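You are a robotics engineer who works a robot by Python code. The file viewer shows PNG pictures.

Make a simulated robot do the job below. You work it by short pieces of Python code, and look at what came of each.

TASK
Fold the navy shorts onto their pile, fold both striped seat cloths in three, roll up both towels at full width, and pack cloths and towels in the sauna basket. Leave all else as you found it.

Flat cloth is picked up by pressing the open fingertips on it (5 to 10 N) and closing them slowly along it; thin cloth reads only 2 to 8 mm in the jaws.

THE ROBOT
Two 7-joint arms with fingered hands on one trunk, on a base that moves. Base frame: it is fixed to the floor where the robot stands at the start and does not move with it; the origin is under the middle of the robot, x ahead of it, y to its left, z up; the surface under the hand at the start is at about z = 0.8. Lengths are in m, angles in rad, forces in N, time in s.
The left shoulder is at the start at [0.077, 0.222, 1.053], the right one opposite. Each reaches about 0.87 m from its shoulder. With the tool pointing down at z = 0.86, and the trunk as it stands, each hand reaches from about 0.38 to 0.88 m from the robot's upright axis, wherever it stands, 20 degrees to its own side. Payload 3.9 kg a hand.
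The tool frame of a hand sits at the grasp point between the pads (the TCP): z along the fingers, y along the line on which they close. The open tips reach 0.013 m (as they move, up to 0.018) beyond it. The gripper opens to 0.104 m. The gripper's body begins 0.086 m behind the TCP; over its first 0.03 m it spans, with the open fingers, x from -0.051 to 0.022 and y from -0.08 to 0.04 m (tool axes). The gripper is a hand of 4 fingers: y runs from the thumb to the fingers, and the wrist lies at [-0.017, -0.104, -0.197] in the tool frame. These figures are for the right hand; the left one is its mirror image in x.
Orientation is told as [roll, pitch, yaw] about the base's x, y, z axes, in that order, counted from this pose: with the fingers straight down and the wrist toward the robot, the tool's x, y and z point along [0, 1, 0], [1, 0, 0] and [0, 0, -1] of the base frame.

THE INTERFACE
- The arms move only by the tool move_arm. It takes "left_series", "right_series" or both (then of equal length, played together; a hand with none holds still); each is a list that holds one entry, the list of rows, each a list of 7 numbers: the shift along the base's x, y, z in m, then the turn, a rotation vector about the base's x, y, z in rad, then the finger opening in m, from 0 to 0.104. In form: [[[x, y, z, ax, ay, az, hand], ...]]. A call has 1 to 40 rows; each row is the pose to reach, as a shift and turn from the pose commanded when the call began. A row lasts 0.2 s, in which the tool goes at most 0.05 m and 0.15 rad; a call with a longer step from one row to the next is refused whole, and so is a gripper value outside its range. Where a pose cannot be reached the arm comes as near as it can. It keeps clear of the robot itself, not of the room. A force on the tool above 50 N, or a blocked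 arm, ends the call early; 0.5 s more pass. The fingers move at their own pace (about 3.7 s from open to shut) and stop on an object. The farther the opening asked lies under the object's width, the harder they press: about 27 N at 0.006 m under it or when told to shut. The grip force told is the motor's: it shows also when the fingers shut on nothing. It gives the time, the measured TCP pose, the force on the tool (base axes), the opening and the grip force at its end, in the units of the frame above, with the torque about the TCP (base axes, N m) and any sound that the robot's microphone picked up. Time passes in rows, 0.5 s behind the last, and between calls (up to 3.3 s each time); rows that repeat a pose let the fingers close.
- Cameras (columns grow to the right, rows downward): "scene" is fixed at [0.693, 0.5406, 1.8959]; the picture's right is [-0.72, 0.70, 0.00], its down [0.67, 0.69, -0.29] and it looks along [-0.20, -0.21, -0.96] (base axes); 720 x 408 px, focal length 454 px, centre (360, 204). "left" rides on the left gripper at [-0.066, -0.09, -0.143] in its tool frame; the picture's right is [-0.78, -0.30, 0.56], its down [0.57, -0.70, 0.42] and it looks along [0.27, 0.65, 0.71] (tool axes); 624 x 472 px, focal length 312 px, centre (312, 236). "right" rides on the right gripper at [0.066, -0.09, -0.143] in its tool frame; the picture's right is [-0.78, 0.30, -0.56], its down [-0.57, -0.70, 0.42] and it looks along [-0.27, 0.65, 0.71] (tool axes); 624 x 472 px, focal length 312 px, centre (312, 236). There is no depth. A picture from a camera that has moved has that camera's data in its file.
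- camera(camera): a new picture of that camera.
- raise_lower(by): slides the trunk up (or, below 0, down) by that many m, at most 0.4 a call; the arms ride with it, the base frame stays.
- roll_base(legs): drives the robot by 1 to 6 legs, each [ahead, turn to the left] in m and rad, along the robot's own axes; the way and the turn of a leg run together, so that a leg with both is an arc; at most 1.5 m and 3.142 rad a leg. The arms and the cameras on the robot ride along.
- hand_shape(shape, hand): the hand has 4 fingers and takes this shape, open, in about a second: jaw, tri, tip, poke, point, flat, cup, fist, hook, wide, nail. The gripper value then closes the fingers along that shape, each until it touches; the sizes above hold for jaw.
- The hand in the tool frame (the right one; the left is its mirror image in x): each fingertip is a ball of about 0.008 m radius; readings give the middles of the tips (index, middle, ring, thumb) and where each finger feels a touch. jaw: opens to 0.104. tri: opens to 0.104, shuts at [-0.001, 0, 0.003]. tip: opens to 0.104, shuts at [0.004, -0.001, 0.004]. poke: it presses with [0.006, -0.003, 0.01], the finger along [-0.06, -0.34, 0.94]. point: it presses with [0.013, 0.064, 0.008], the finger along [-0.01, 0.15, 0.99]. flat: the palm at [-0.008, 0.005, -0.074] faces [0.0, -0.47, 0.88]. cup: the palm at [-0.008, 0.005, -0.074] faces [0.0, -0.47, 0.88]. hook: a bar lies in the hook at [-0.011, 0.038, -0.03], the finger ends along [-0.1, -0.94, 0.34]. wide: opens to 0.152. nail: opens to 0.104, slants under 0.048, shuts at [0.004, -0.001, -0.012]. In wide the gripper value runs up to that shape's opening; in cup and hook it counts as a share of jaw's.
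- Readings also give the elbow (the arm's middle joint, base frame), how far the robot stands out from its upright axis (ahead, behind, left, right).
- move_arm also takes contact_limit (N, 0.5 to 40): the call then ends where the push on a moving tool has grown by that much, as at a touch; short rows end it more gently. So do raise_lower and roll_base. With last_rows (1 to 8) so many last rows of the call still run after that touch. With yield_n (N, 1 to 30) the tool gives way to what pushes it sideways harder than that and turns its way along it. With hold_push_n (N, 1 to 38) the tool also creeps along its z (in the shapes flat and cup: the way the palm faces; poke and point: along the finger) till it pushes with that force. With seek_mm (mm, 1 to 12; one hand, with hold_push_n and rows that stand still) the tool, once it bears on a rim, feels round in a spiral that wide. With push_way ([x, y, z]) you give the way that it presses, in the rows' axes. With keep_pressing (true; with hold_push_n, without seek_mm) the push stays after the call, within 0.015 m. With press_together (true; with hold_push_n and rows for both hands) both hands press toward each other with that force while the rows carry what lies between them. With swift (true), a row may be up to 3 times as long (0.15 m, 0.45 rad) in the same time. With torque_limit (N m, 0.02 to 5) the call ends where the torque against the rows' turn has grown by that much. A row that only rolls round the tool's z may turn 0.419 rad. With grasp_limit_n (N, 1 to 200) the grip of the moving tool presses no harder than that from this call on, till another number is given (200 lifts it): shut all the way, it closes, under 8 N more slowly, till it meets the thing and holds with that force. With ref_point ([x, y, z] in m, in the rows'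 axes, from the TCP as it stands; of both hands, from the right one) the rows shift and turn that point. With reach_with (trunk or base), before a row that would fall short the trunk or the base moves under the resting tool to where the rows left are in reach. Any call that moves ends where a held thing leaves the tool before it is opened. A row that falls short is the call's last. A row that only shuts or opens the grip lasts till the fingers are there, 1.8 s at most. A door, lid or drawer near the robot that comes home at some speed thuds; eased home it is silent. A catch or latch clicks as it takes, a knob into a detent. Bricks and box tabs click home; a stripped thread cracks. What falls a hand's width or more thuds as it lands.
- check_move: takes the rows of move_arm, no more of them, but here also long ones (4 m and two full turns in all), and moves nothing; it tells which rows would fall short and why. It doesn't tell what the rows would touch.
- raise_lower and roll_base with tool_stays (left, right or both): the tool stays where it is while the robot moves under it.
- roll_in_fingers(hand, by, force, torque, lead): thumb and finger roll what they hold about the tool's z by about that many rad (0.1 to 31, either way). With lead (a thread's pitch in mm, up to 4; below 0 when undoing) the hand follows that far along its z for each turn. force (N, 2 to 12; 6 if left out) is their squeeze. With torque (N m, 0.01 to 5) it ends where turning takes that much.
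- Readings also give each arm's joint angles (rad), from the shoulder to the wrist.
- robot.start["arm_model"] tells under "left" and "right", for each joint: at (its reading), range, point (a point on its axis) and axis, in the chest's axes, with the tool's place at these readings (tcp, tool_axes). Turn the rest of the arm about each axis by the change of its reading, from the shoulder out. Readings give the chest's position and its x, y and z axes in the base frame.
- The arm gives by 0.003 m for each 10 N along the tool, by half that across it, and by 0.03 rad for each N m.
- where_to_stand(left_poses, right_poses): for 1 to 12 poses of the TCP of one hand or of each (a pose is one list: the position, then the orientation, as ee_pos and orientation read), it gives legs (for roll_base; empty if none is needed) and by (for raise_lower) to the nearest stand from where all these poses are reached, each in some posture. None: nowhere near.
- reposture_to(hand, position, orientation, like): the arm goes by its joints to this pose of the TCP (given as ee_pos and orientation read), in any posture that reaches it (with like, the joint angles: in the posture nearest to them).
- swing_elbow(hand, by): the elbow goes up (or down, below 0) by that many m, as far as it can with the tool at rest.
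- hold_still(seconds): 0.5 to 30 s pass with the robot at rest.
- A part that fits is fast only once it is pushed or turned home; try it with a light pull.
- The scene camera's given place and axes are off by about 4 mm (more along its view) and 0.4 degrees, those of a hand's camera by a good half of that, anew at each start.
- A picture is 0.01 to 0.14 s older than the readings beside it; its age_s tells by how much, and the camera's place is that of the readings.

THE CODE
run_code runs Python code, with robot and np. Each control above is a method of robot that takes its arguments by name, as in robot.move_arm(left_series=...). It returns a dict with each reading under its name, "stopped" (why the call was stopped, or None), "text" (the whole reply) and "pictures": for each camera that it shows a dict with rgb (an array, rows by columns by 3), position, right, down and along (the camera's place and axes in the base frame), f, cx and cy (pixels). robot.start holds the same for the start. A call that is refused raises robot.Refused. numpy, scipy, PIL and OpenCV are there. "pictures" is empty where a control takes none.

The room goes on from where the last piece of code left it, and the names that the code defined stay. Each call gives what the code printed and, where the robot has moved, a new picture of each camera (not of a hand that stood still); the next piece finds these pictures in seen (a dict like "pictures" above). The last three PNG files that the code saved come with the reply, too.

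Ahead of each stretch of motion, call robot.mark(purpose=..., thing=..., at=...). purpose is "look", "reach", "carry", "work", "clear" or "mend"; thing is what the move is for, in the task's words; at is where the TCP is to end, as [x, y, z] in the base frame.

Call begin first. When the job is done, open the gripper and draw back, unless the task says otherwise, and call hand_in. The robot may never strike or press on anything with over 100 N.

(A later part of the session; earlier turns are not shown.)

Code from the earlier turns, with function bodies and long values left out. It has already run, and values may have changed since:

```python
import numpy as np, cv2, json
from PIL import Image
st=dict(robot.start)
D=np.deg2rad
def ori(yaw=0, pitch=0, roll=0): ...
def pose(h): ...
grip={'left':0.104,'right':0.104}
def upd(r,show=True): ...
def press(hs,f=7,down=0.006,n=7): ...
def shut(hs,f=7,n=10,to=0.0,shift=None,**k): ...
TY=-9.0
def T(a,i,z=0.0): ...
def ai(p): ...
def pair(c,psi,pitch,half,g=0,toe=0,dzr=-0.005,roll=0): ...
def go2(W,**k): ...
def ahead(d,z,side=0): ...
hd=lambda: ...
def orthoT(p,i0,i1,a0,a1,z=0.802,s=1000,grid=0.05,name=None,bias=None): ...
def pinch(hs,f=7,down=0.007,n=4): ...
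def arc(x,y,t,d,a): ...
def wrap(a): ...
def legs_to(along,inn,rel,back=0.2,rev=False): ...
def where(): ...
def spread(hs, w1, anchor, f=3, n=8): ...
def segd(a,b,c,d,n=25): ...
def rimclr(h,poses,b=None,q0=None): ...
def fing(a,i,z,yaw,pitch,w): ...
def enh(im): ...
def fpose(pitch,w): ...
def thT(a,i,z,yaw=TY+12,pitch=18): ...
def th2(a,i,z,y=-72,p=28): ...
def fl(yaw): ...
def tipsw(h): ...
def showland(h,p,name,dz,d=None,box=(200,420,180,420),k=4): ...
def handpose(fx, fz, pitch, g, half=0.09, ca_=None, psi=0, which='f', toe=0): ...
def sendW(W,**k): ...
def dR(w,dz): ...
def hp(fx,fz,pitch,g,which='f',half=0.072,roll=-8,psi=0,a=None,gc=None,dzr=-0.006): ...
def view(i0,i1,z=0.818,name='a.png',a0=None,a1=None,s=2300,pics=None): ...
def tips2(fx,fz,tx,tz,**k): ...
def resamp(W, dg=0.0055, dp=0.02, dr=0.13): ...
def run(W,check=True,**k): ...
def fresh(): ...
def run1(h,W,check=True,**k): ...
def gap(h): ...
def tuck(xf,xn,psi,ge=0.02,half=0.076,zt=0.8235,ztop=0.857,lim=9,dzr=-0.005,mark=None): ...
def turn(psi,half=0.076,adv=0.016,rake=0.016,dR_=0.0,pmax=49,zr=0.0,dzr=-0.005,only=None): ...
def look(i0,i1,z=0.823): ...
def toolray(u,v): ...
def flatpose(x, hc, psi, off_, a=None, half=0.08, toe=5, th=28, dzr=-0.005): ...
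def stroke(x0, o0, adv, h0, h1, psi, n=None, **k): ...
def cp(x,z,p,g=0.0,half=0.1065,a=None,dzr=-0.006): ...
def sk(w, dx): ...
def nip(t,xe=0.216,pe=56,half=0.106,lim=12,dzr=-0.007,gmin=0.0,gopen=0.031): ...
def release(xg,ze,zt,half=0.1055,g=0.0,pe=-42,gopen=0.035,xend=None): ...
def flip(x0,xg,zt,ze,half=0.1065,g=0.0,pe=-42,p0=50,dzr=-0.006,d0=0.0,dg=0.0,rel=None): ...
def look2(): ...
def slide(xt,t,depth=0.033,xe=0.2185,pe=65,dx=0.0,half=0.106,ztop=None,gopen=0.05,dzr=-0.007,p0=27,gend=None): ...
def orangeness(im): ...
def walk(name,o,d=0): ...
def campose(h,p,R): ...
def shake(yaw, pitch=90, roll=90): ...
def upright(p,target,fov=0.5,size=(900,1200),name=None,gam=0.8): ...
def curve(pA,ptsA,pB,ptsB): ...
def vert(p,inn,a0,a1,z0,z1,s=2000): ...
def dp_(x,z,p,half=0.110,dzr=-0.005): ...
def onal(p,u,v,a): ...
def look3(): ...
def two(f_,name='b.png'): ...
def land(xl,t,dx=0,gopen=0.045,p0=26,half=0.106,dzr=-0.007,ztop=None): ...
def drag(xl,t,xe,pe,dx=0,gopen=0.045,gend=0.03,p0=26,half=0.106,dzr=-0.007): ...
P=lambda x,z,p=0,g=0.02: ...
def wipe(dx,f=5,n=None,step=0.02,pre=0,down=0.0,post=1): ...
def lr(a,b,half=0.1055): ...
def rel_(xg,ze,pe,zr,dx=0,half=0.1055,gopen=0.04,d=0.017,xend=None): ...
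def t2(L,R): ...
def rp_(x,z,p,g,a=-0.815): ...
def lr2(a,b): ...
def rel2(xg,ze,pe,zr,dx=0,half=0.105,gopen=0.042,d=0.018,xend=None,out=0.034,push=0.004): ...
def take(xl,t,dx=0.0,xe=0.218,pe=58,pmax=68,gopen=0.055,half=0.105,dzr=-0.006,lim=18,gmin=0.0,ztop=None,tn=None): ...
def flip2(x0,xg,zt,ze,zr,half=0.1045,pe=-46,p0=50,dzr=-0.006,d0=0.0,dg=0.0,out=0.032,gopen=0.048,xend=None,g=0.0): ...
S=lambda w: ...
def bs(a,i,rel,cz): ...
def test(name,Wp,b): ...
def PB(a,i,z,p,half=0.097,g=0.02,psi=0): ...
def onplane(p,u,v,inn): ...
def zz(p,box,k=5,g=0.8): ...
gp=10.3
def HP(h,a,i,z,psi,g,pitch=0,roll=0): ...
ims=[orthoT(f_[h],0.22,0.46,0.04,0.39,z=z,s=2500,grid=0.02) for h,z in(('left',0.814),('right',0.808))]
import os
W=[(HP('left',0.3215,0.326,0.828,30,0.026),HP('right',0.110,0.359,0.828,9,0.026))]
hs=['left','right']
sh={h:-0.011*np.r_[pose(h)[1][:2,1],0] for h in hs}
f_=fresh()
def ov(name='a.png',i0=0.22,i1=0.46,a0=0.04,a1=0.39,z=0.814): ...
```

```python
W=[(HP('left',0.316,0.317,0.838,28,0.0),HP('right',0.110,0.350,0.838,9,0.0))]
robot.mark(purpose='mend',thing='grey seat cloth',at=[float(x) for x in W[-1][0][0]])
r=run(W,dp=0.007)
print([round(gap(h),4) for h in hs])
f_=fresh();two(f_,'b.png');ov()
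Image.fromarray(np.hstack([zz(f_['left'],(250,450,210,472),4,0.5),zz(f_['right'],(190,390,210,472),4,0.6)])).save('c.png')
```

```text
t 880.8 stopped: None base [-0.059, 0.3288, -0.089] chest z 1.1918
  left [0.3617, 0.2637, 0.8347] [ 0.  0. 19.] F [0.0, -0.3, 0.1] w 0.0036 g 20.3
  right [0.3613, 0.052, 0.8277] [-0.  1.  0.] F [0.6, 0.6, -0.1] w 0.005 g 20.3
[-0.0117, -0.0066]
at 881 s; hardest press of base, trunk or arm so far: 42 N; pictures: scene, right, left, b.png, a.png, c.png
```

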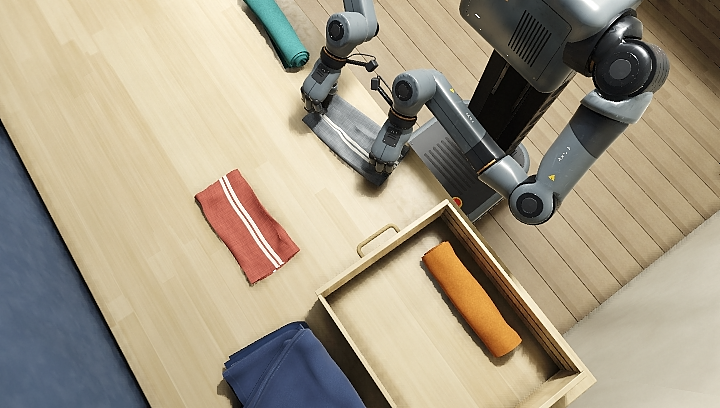

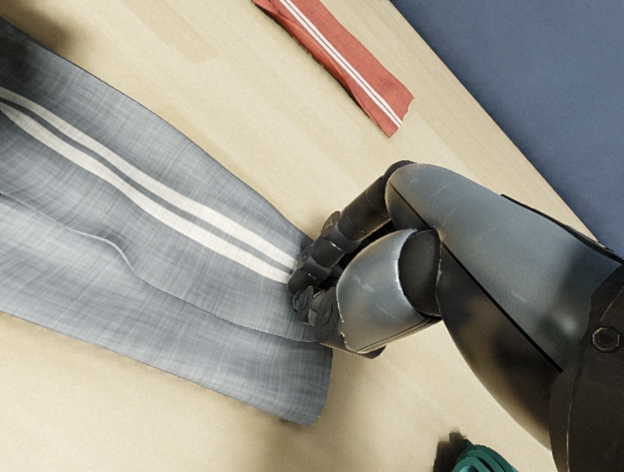

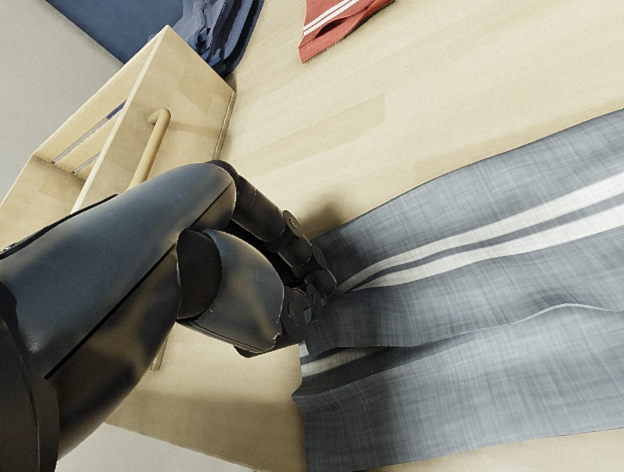

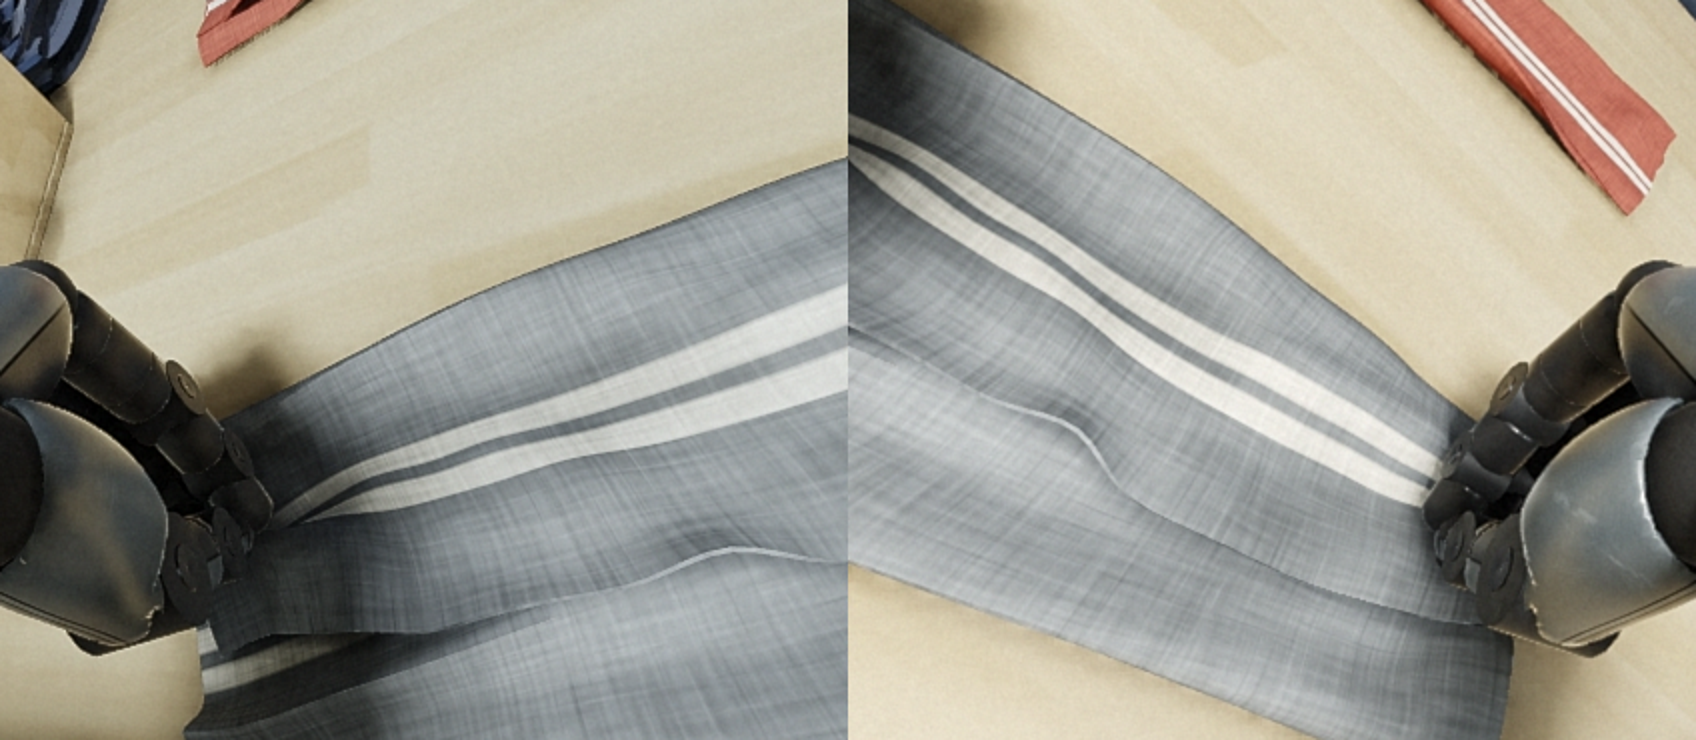

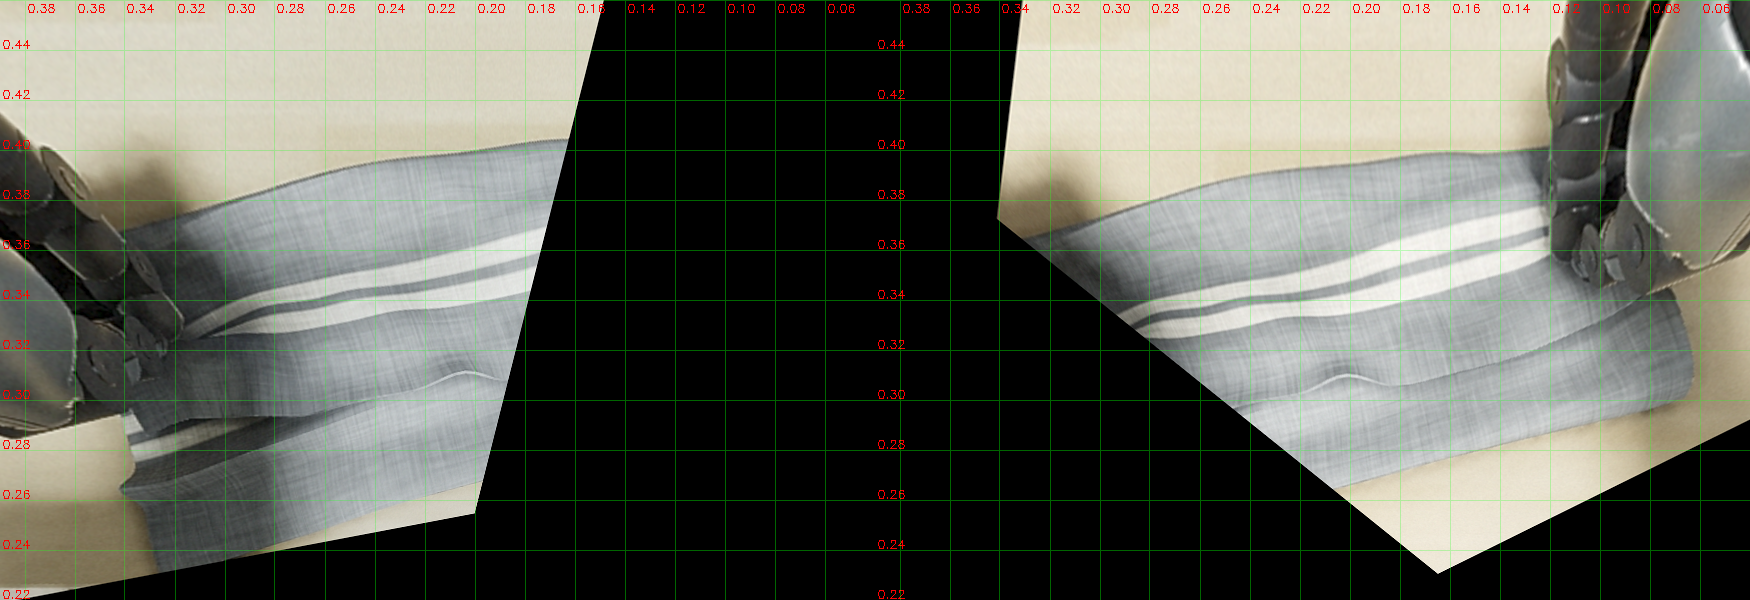

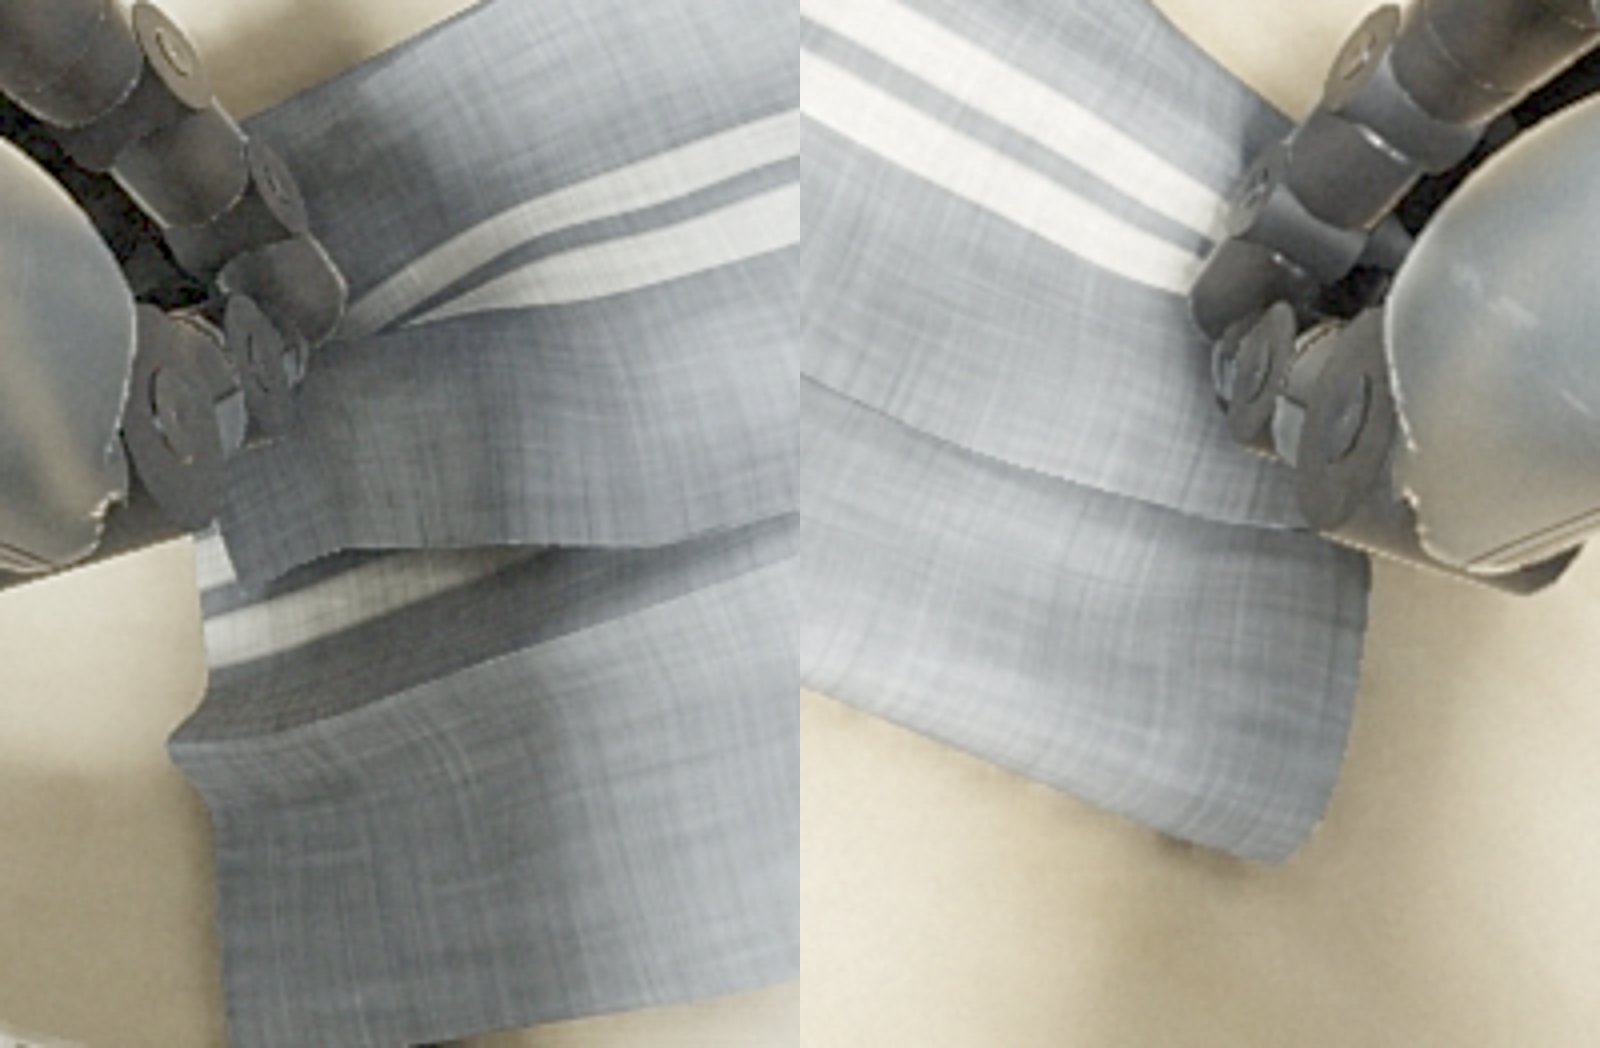

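```python
W=[(HP('left',0.317,0.305,0.846,22,0.016),None),(HP('left',0.316,0.272,0.846,13,0.030),None),(HP('left',0.316,0.272,0.836,13,0.030,pitch=1),None)]
robot.mark(purpose='mend',thing='grey seat cloth',at=[float(x) for x in W[-1][0][0]])
print(rimclr('left',[w[0] for w in W]+[HP('left',0.316,0.272,0.818,13,0.030)]))
r=run1('left',[w[0:1] for w in W],dp=0.012,dg=0.004)
print([round(gap(h),4) for h in hs]);where()
f_=fresh();ov(i0=0.20,i1=0.44)
showland('left',f_['left'],'c.png',0.813,box=(220,440,200,440))
```

```text
[(np.float64(0.0), np.float64(0.142), [0.63, 0.14, 0.99]), (np.float64(0.0), np.float64(0.155), [0.65, 0.14, 1.0]), (np.float64(0.0), np.float64(0.155), [0.65, 0.14, 1.0]), (np.float64(0.0), np.float64(0.15), [0.66, 0.13, 0.99])]
t 882.9 stopped: None base [-0.059, 0.3288, -0.089] chest z 1.1919
  left [0.3174, 0.2694, 0.8367] [-0. -1.  4.] F [0.0, -0.4, 0.2] w 0.0307 g 0.0
  right [0.3609, 0.0526, 0.8275] [-0.  1.  0.] F [0.8, 0.6, -0.5] w 0.005 g 20.1
[0.0294, -0.0066]
base [ 0.316 -0.11 ] rel 3.9 chest 1.1919 elbows [0.654 0.138 0.995] [-0.179  0.071  1.182]
left [0.312 0.295 0.833]
left [0.331 0.292 0.833]
left [0.351 0.287 0.837]
left [0.31  0.248 0.833]
at 883 s; hardest press of base, trunk or arm so far: 42 N; pictures: scene, left, a.png, c.png
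```

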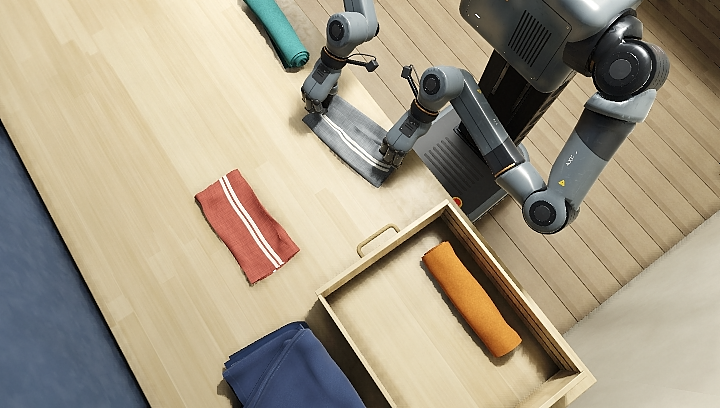

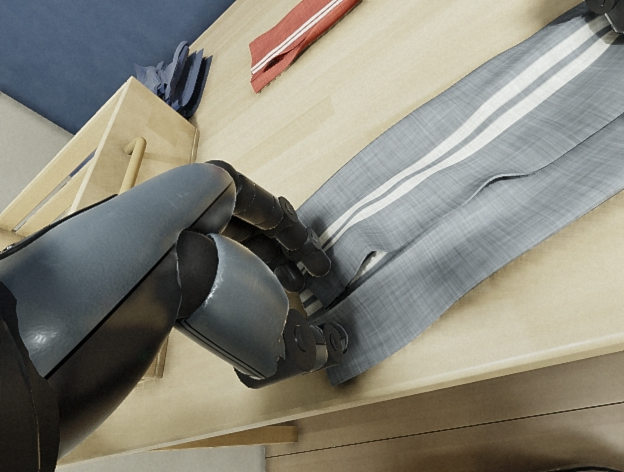

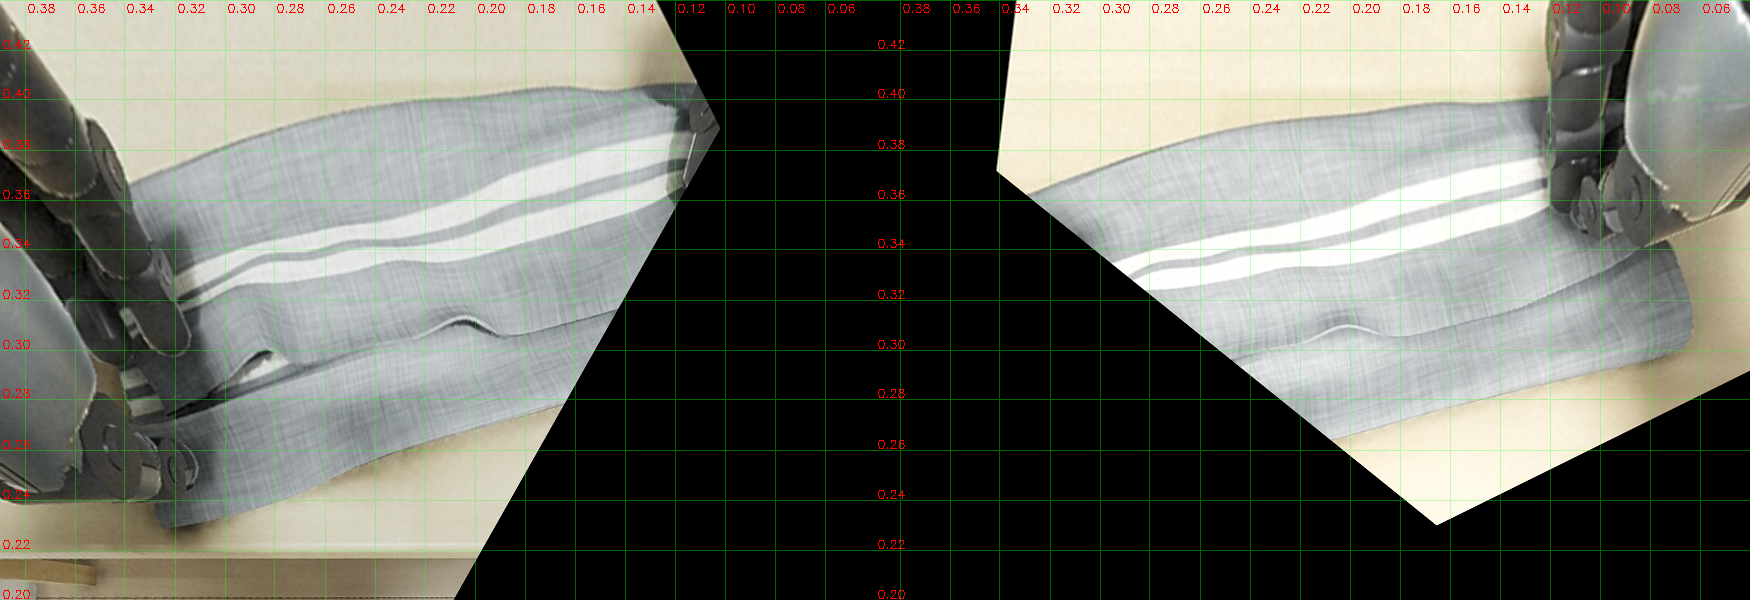

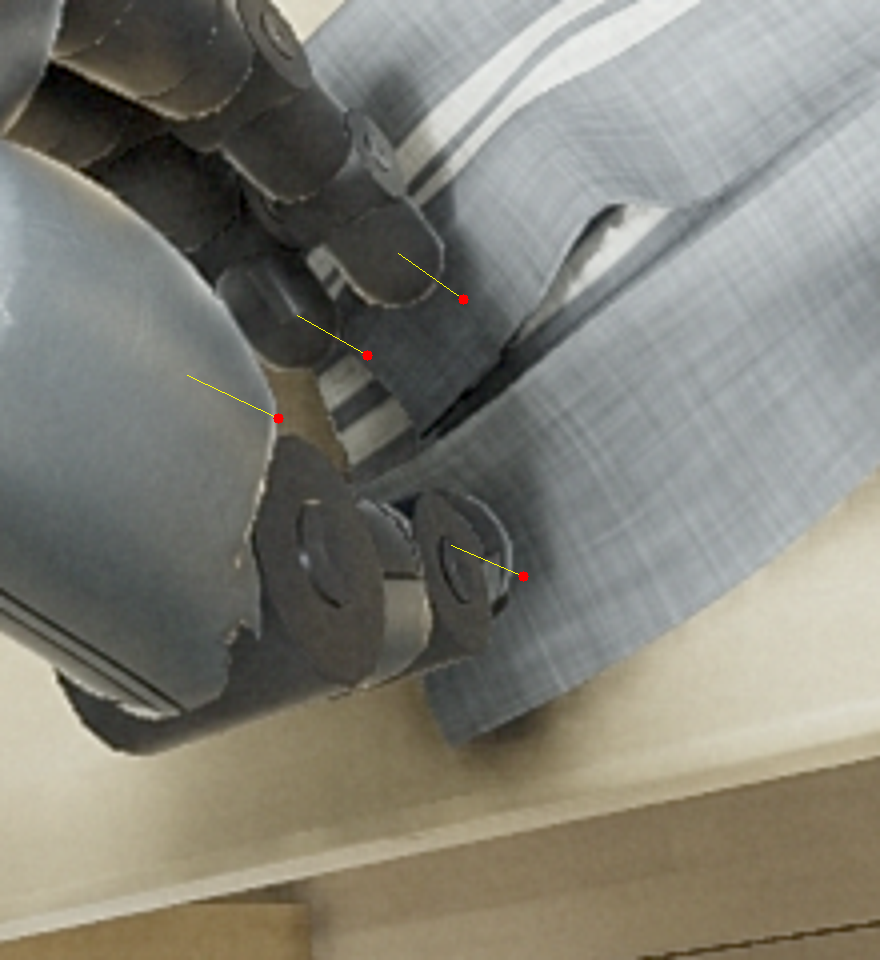

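```python
r=run1('left',[(HP('left',0.3155,0.268,0.826,13,0.030,pitch=1),)],dp=0.01,show=False)
press(['left'],f=4,down=0.006,n=4)
r=spread(['left'],0.054,'thumb',f=4,n=6)
print([round(gap(h),4) for h in hs],ai(pose('left')[0]))
f_=fresh();ov(i0=0.20,i1=0.44)
Image.fromarray(zz(f_['left'],(220,520,140,440),3,0.6)).save('c.png')
```

```text
t 884.8 stopped: None base [-0.059, 0.3288, -0.089] chest z 1.192
  left [0.3146, 0.2698, 0.8174] [-0. -1.  4.] F [0.6, -0.2, 5.1] w 0.0309 g 0.1
  right [0.3608, 0.0527, 0.8275] [-0.  0.  0.] F [0.7, 0.6, -0.6] w 0.005 g 20.3
t 887.0 stopped: None base [-0.059, 0.3288, -0.089] chest z 1.1919
  left [0.3267, 0.2703, 0.8177] [-0. -1.  4.] F [0.5, -0.6, 3.4] w 0.055 g 0.0
  right [0.3607, 0.0526, 0.8276] [-0.  0.  0.] F [0.8, 0.4, -0.6] w 0.005 g 20.1
[0.0539, -0.0066] [0.318 0.281 0.818]
at 887 s; hardest press of base, trunk or arm so far: 42 N; pictures: scene, left, a.png, c.png
```

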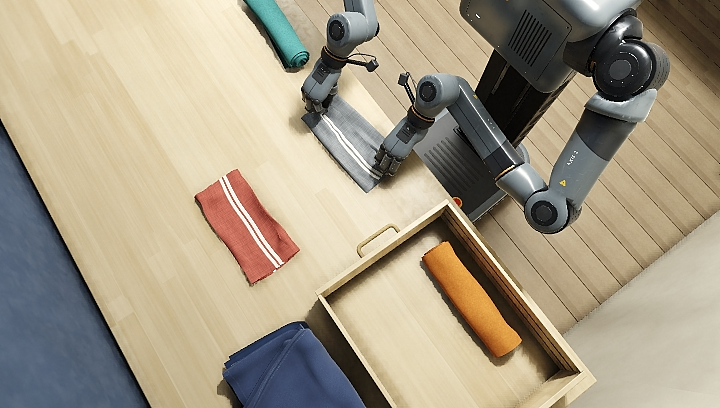

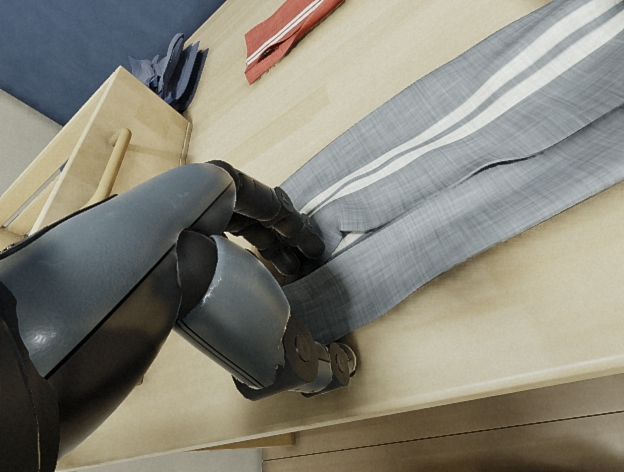

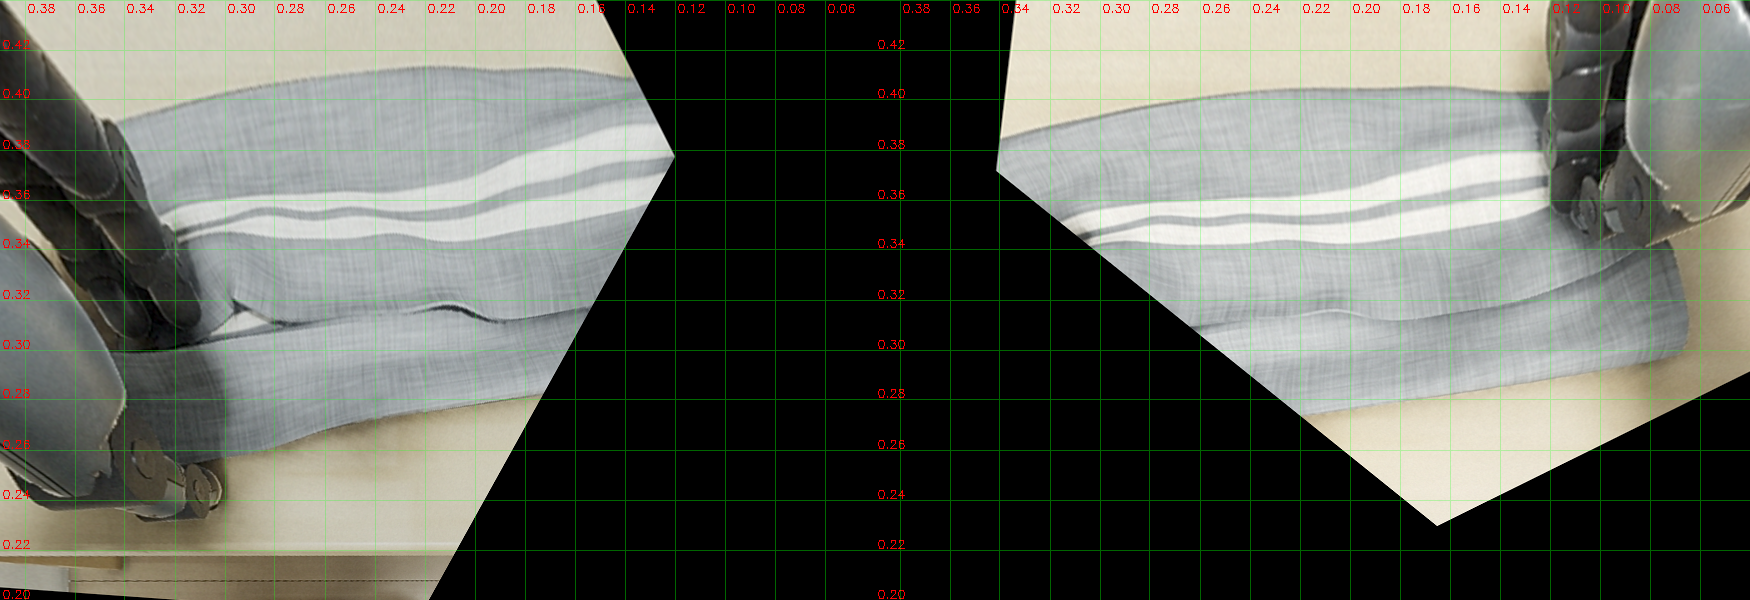

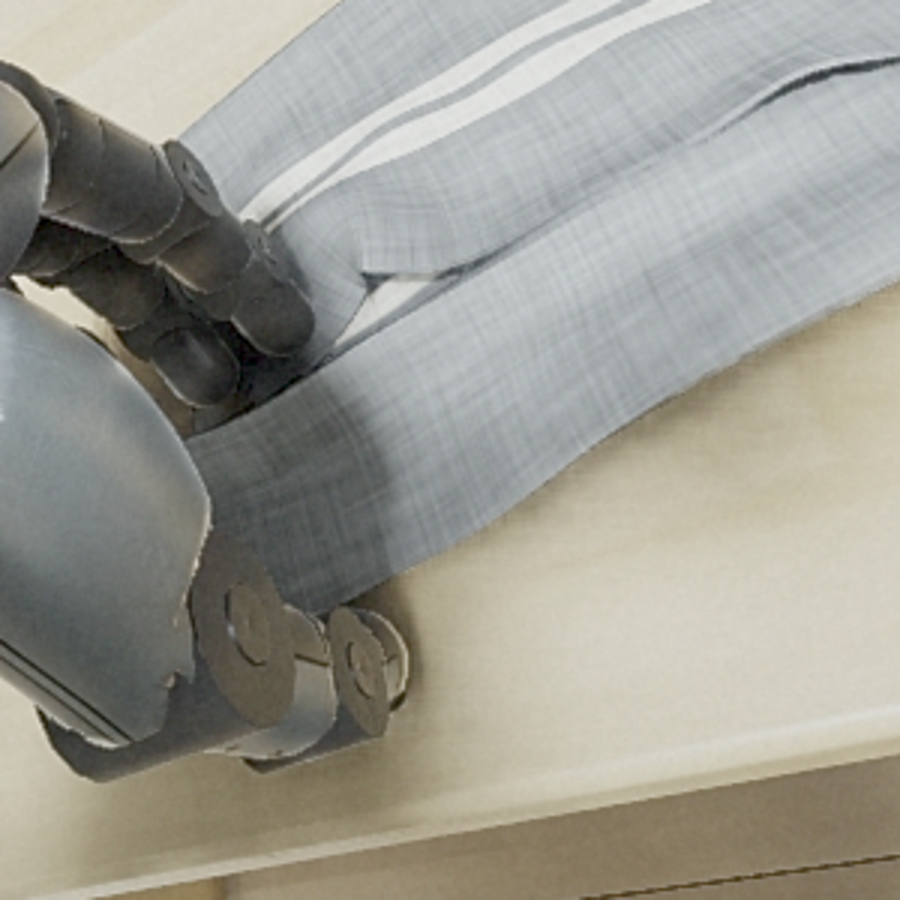

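```python
print('\n'.join(l for l in st['text'].split('\n') if 'left' in l))
print([ai(t).tolist() for t in tipsw('left')])
p=f_['left'];q=f_['right']
Image.fromarray(np.hstack([zz(p,(280,420,200,400),5,0.6),zz(q,(0,140,40,240),5,0.6)])).save('c.png')
Image.fromarray(zz(f_['scene'],(290,430,80,210),8,1.0)).save('a.png')
```

```text
left_ee_pos: [0.3267, 0.2703, 0.8177]
left_orientation: [-0.004, -0.026, 0.075]
left_force: [0.5, -0.6, 3.4]
left_mean force: [-0.68, -0.55, 4.46]
left_moment: [0.08, -0.12, -0.02]
left_gripper_width: 0.055
left_grip_force: 0.0
left_shape: jaw
left_fingertips: [[-0.0099, 0.0354, 0.0044], [0.0111, 0.0362, 0.0039], [0.0324, 0.035, 0.0001], [-0.0001, -0.0351, 0.0026]]
left_joint angles: [0.67, 0.527, -1.491, 2.142, 0.031, -1.778, 1.819]
left_elbow: [0.2339, 0.6261, 0.9921]
left joints allow a turn about the tool's z of: [1.745, -0.349]
trunk travel left (down, up): [-0.645, 0.295]
[[0.317, 0.317, 0.814], [0.337, 0.313, 0.815], [0.358, 0.307, 0.818], [0.31, 0.247, 0.814]]
at 887 s; hardest press of base, trunk or arm so far: 42 N; pictures: c.png, a.png
```

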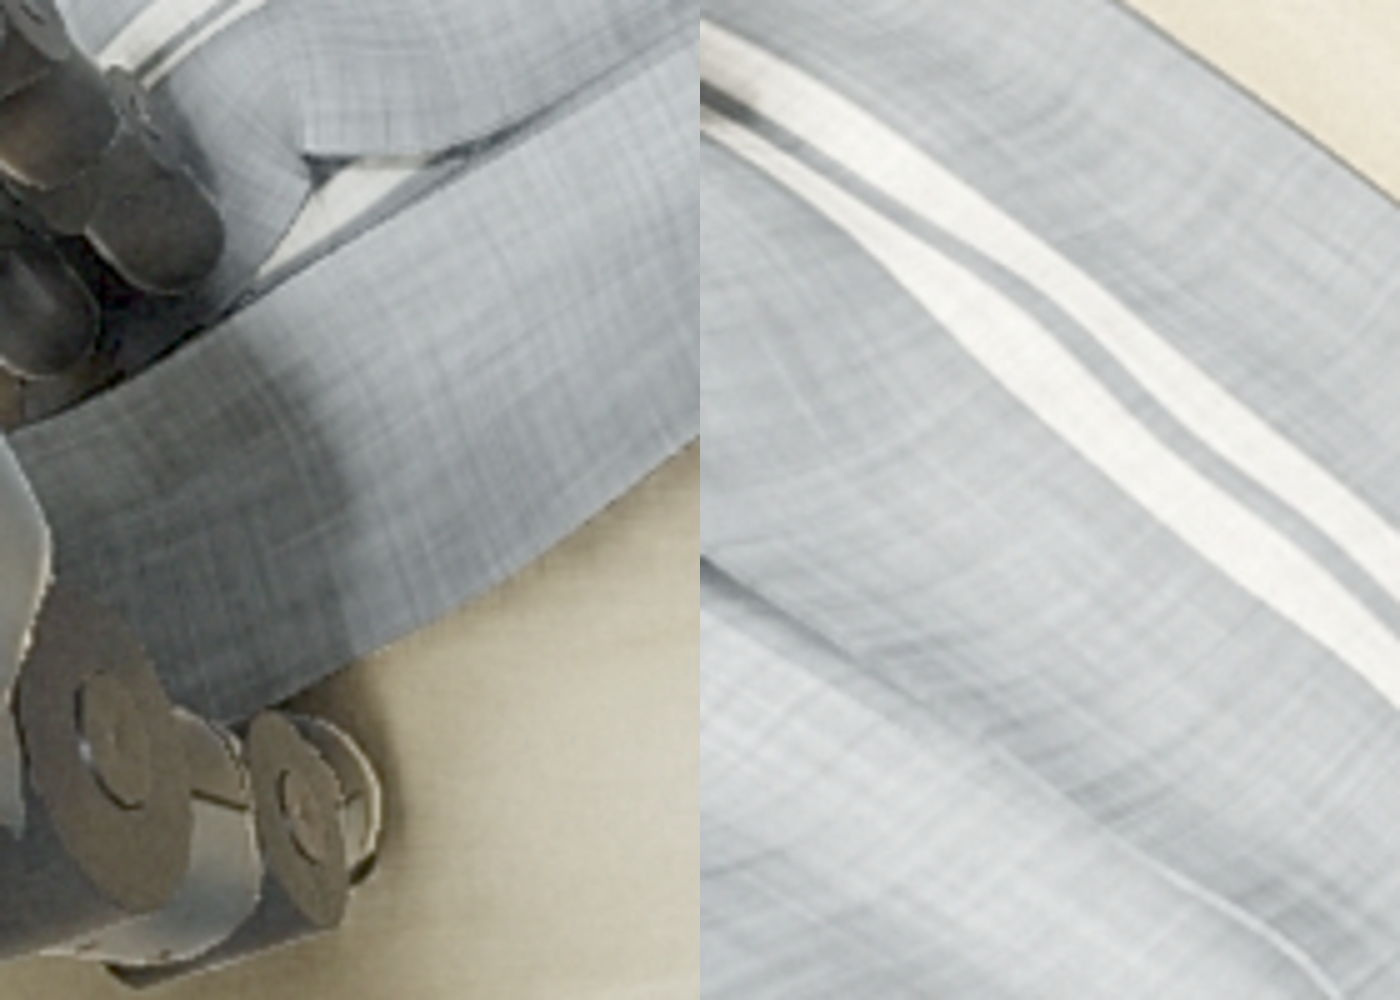

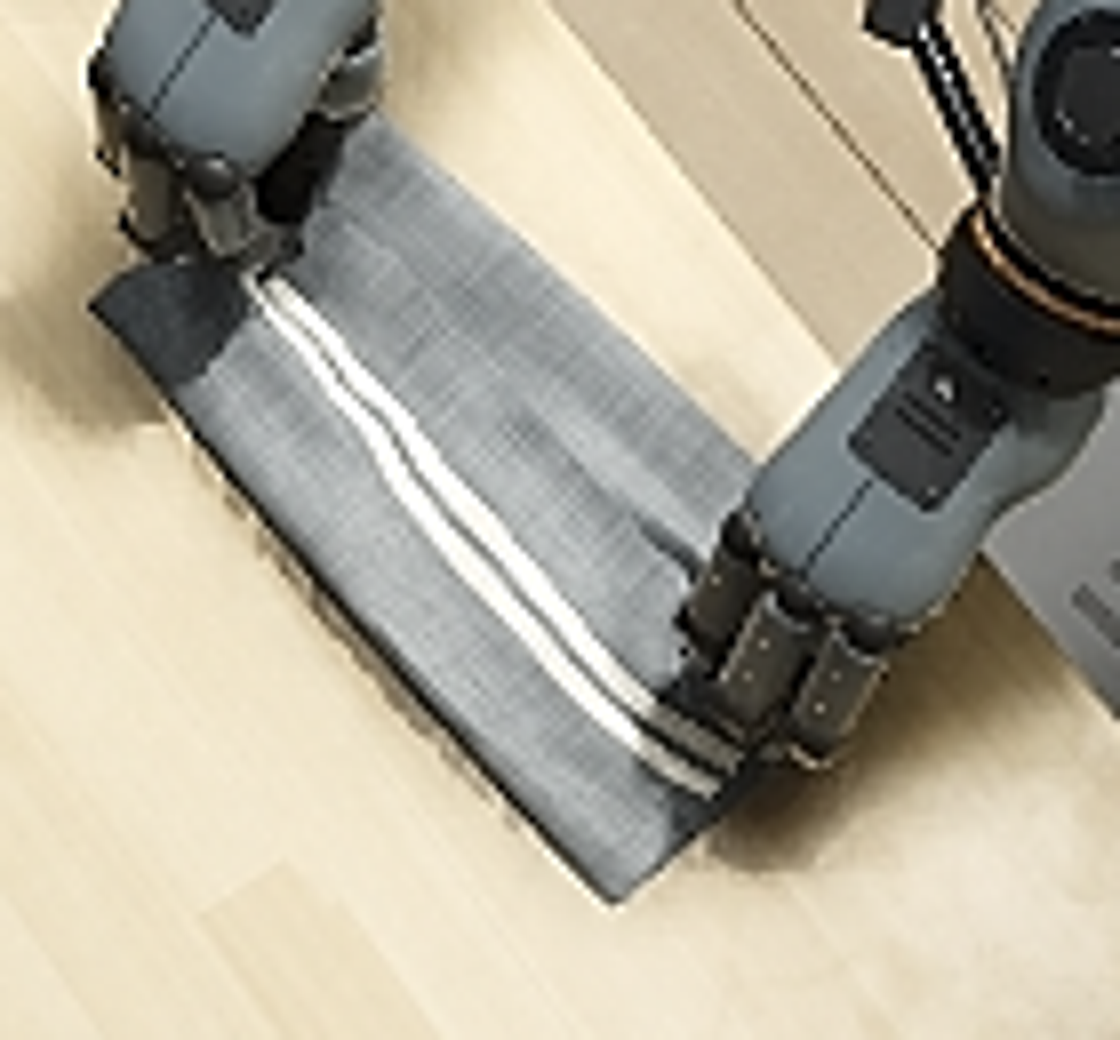

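```python
def FP(h,a,i,z,psi,g,pitch=0,roll=0):
    R=ori(TY+psi,pitch,roll);return (T(a,i,z-(0.006 if h=='right' else 0))-R@np.array([0,g/2+0.008,0.004]),R,g)
M0={'left':np.array([0.06,0.0,0.02]),'right':np.array([-0.10,0.01,-0.03])}
def share(h):
    R=pose(h)[1];y=R[:,1].copy();y[2]=0;y/=np.linalg.norm(y);l=np.array([-y[1],y[0],0])
    F=np.array(st[h+'_force']);M=np.array(st[h+'_moment'])-M0[h];x=-(M@l)/max(F[2],0.5);half=grip[h]/2+0.008
    return 'F %.1f, centre of press %.0f mm ahead of TCP (tips at +-%.0f)'%(F[2],x*1000,half*1000)
fa,fi=0.326,0.315
W=[FP('left',fa,fi,0.820,13,0.052,pitch=-8),FP('left',fa,fi,0.821,13,0.033,pitch=-10),FP('left',fa,fi,0.8185,13,0.033,pitch=5)]
r=run1('left',[(w,) for w in W],dp=0.01,dg=0.005,dr=0.1,show=False)
press(['left'],f=5,down=0.003,n=4);print(share('left'),[ai(t).tolist() for t in tipsw('left')])
r=spread(['left'],0.056,'fingers',f=5,n=6);print(share('left'),[ai(t).tolist() for t in tipsw('left')])
f_=fresh();ov(i0=0.20,i1=0.44)
Image.fromarray(zz(f_['left'],(220,520,140,440),3,0.6)).save('c.png')
```

```text
t 890.3 stopped: None base [-0.0591, 0.3288, -0.089] chest z 1.1914
  left [0.3373, 0.2709, 0.8185] [ 0. -4.  4.] F [-0.5, -0.6, 6.3] w 0.0328 g 0.2
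  right [0.3607, 0.0526, 0.8274] [-0.  0.  0.] F [0.6, 0.3, -0.6] w 0.005 g 19.9
F 6.3, centre of press -29 mm ahead of TCP (tips at +-24) [[0.318, 0.318, 0.816], [0.337, 0.312, 0.817], [0.357, 0.308, 0.82], [0.315, 0.267, 0.813]]
t 892.4 stopped: None base [-0.0591, 0.3288, -0.09] chest z 1.1915
  left [0.3258, 0.2702, 0.8188] [ 0. -4.  4.] F [-0.7, -0.8, 5.4] w 0.059 g 15.2
  right [0.3607, 0.0527, 0.8276] [-0.  0.  0.] F [0.8, 0.3, -0.7] w 0.005 g 19.9
F 5.4, centre of press -48 mm ahead of TCP (tips at +-36) [[0.316, 0.317, 0.817], [0.336, 0.313, 0.818], [0.358, 0.306, 0.82], [0.309, 0.241, 0.812]]
at 893 s; hardest press of base, trunk or arm so far: 42 N; pictures: scene, left, a.png, c.png
```

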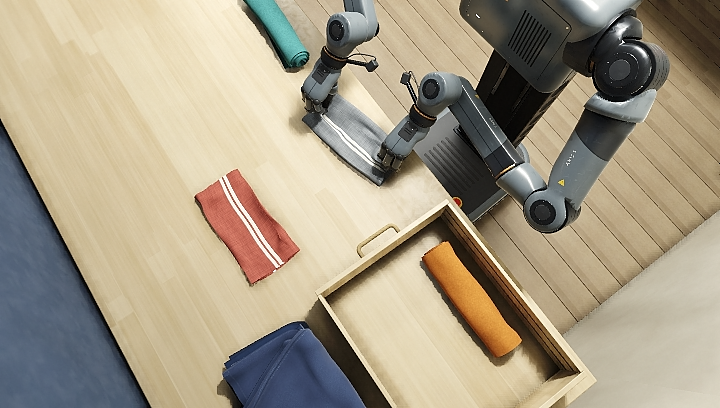

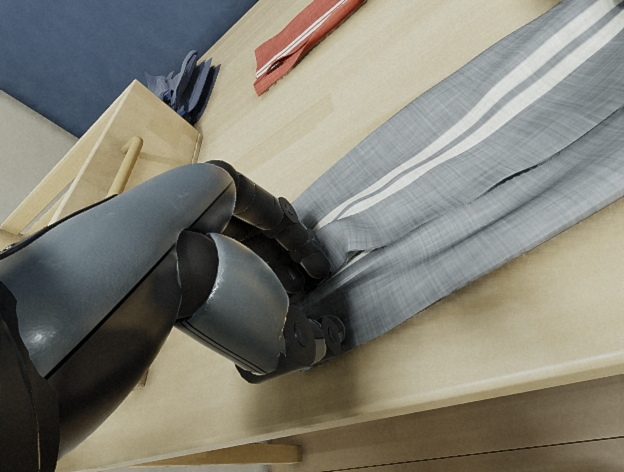

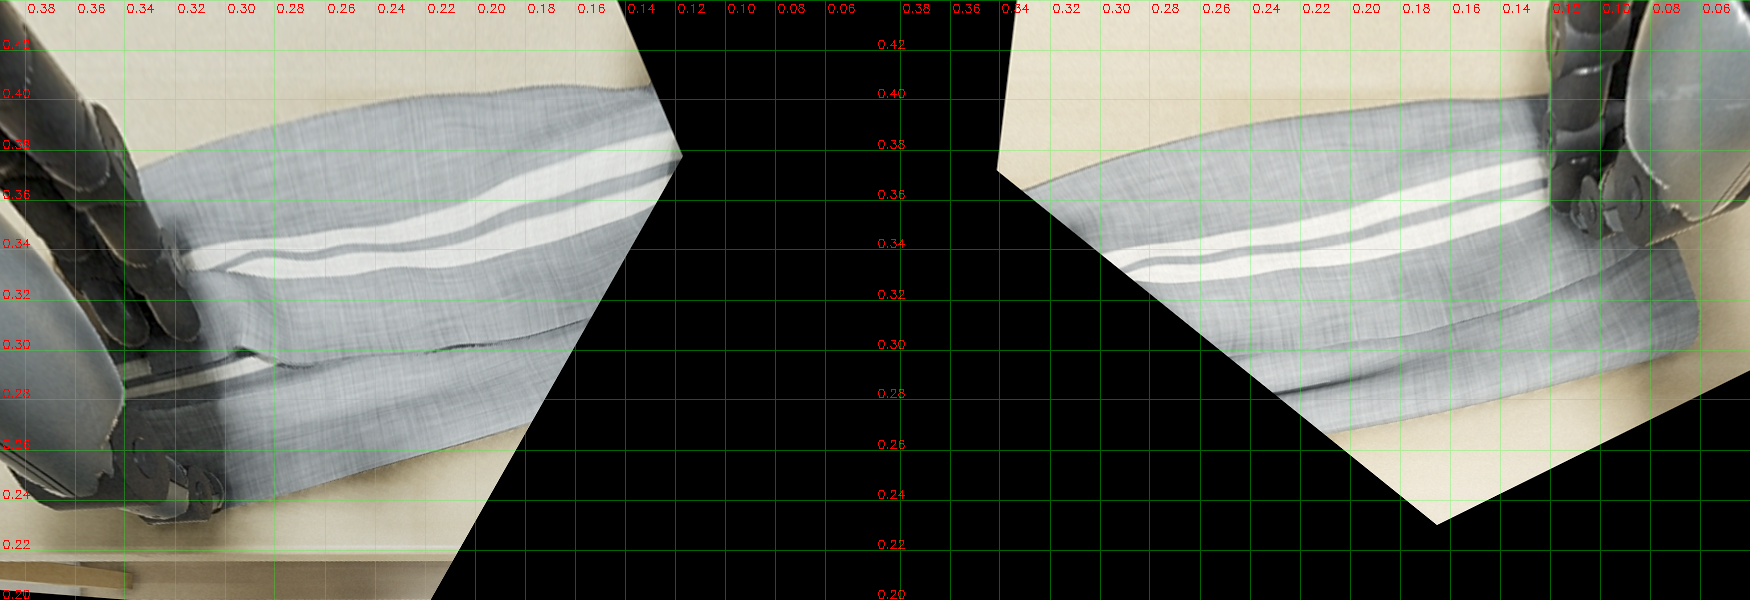

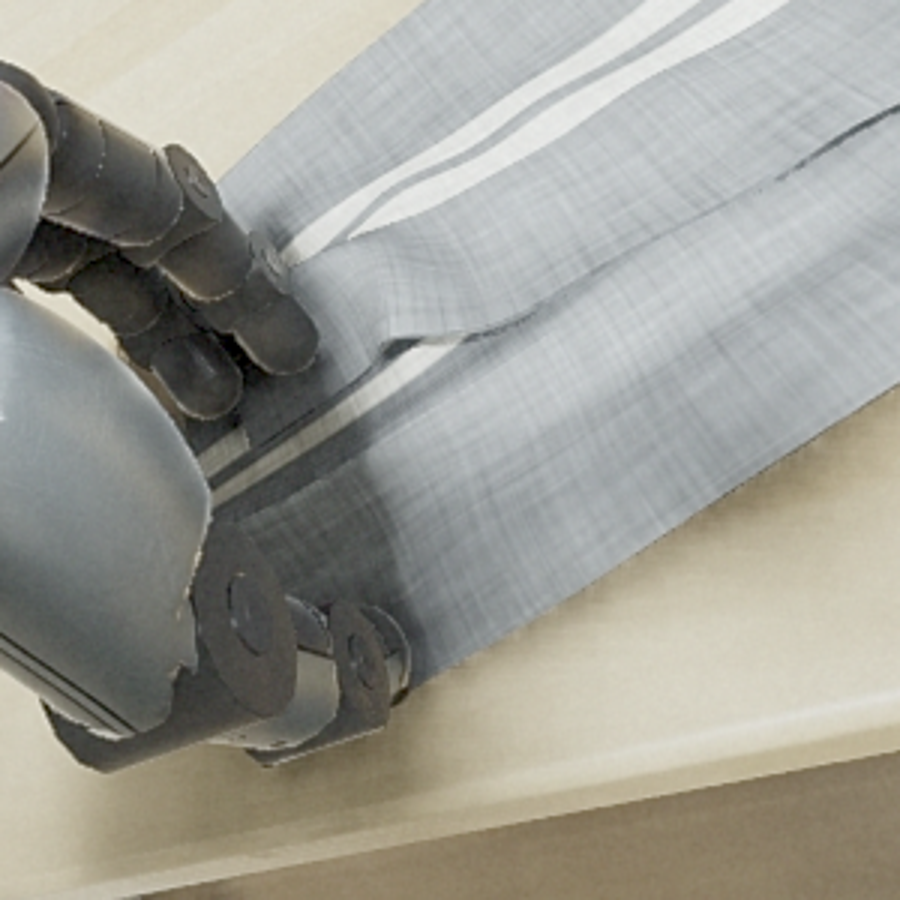

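```python
def lean(dp,f,n=4):
    kw={}
    for h,d in dp.items():
        y=pose(h)[1][:,1].copy();y[2]=0;y/=np.linalg.norm(y);l=np.array([-y[1],y[0],0])
        kw[h+'_series']=[[[0,0,0,*map(float,-l*D(d)),grip[h]] for i in range(n)]]
    return upd(robot.move_arm(**kw,hold_push_n=f),False)
def cop(h):
    R=pose(h)[1];y=R[:,1].copy();y[2]=0;y/=np.linalg.norm(y);l=np.array([-y[1],y[0],0])
    F=np.array(st[h+'_force']);M=np.array(st[h+'_moment'])-M0[h];return -(M@l)/max(F[2],0.5)/(grip[h]/2+0.008)
lean({'left':-2.0},8);print(share('left'),np.rad2deg(st['left_orientation']).round(1),[ai(t).tolist() for t in tipsw('left')])
```

```text
F 8.3, centre of press 3 mm ahead of TCP (tips at +-36) [ 0.  -2.7  4. ] [[0.313, 0.303, 0.814], [0.333, 0.298, 0.814], [0.351, 0.289, 0.817], [0.314, 0.261, 0.815]]
at 894 s; hardest press of base, trunk or arm so far: 42 N; pictures: scene
```

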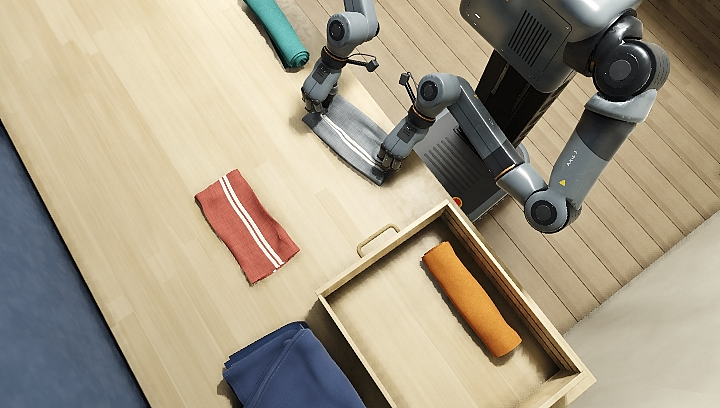

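```python
print('\n'.join(l for l in st['text'].split('\n') if 'left' in l),grip)
f_=fresh();ov(i0=0.20,i1=0.44)
Image.fromarray(zz(f_['left'],(220,520,140,440),3,0.6)).save('c.png')
print(robot.check_move(left_series=[[[0,0,0.002,0,0,0,0.056]]])['text'])
```

```text
left_ee_pos: [0.3266, 0.2705, 0.8169]
left_orientation: [0.0, -0.047, 0.07]
left_force: [2.0, 0.1, 8.3]
left_mean force: [1.38, 0.33, 7.44]
left_moment: [0.08, -0.02, -0.01]
left_gripper_width: 0.0267
left_grip_force: 1.1
left_shape: jaw
left_fingertips: [[-0.0099, 0.0204, 0.0039], [0.0106, 0.02, 0.0041], [0.0305, 0.0154, 0.0008], [0.0005, -0.0201, 0.0011]]
left_joint angles: [0.661, 0.522, -1.499, 2.135, -0.002, -1.782, 1.812]
left_elbow: [0.232, 0.626, 0.9901]
left joints allow a turn about the tool's z of: [1.92, -0.349]
trunk travel left (down, up): [-0.645, 0.295] {'left': 0.056, 'right': 0.0}
every row is in reach
left fingertips at the last pose, as now bent (base frame): [[0.346, 0.263, 0.812], [0.345, 0.283, 0.812], [0.338, 0.303, 0.815], [0.304, 0.269, 0.812]]
at 894 s; hardest press of base, trunk or arm so far: 42 N; pictures: scene, a.png, c.png
```

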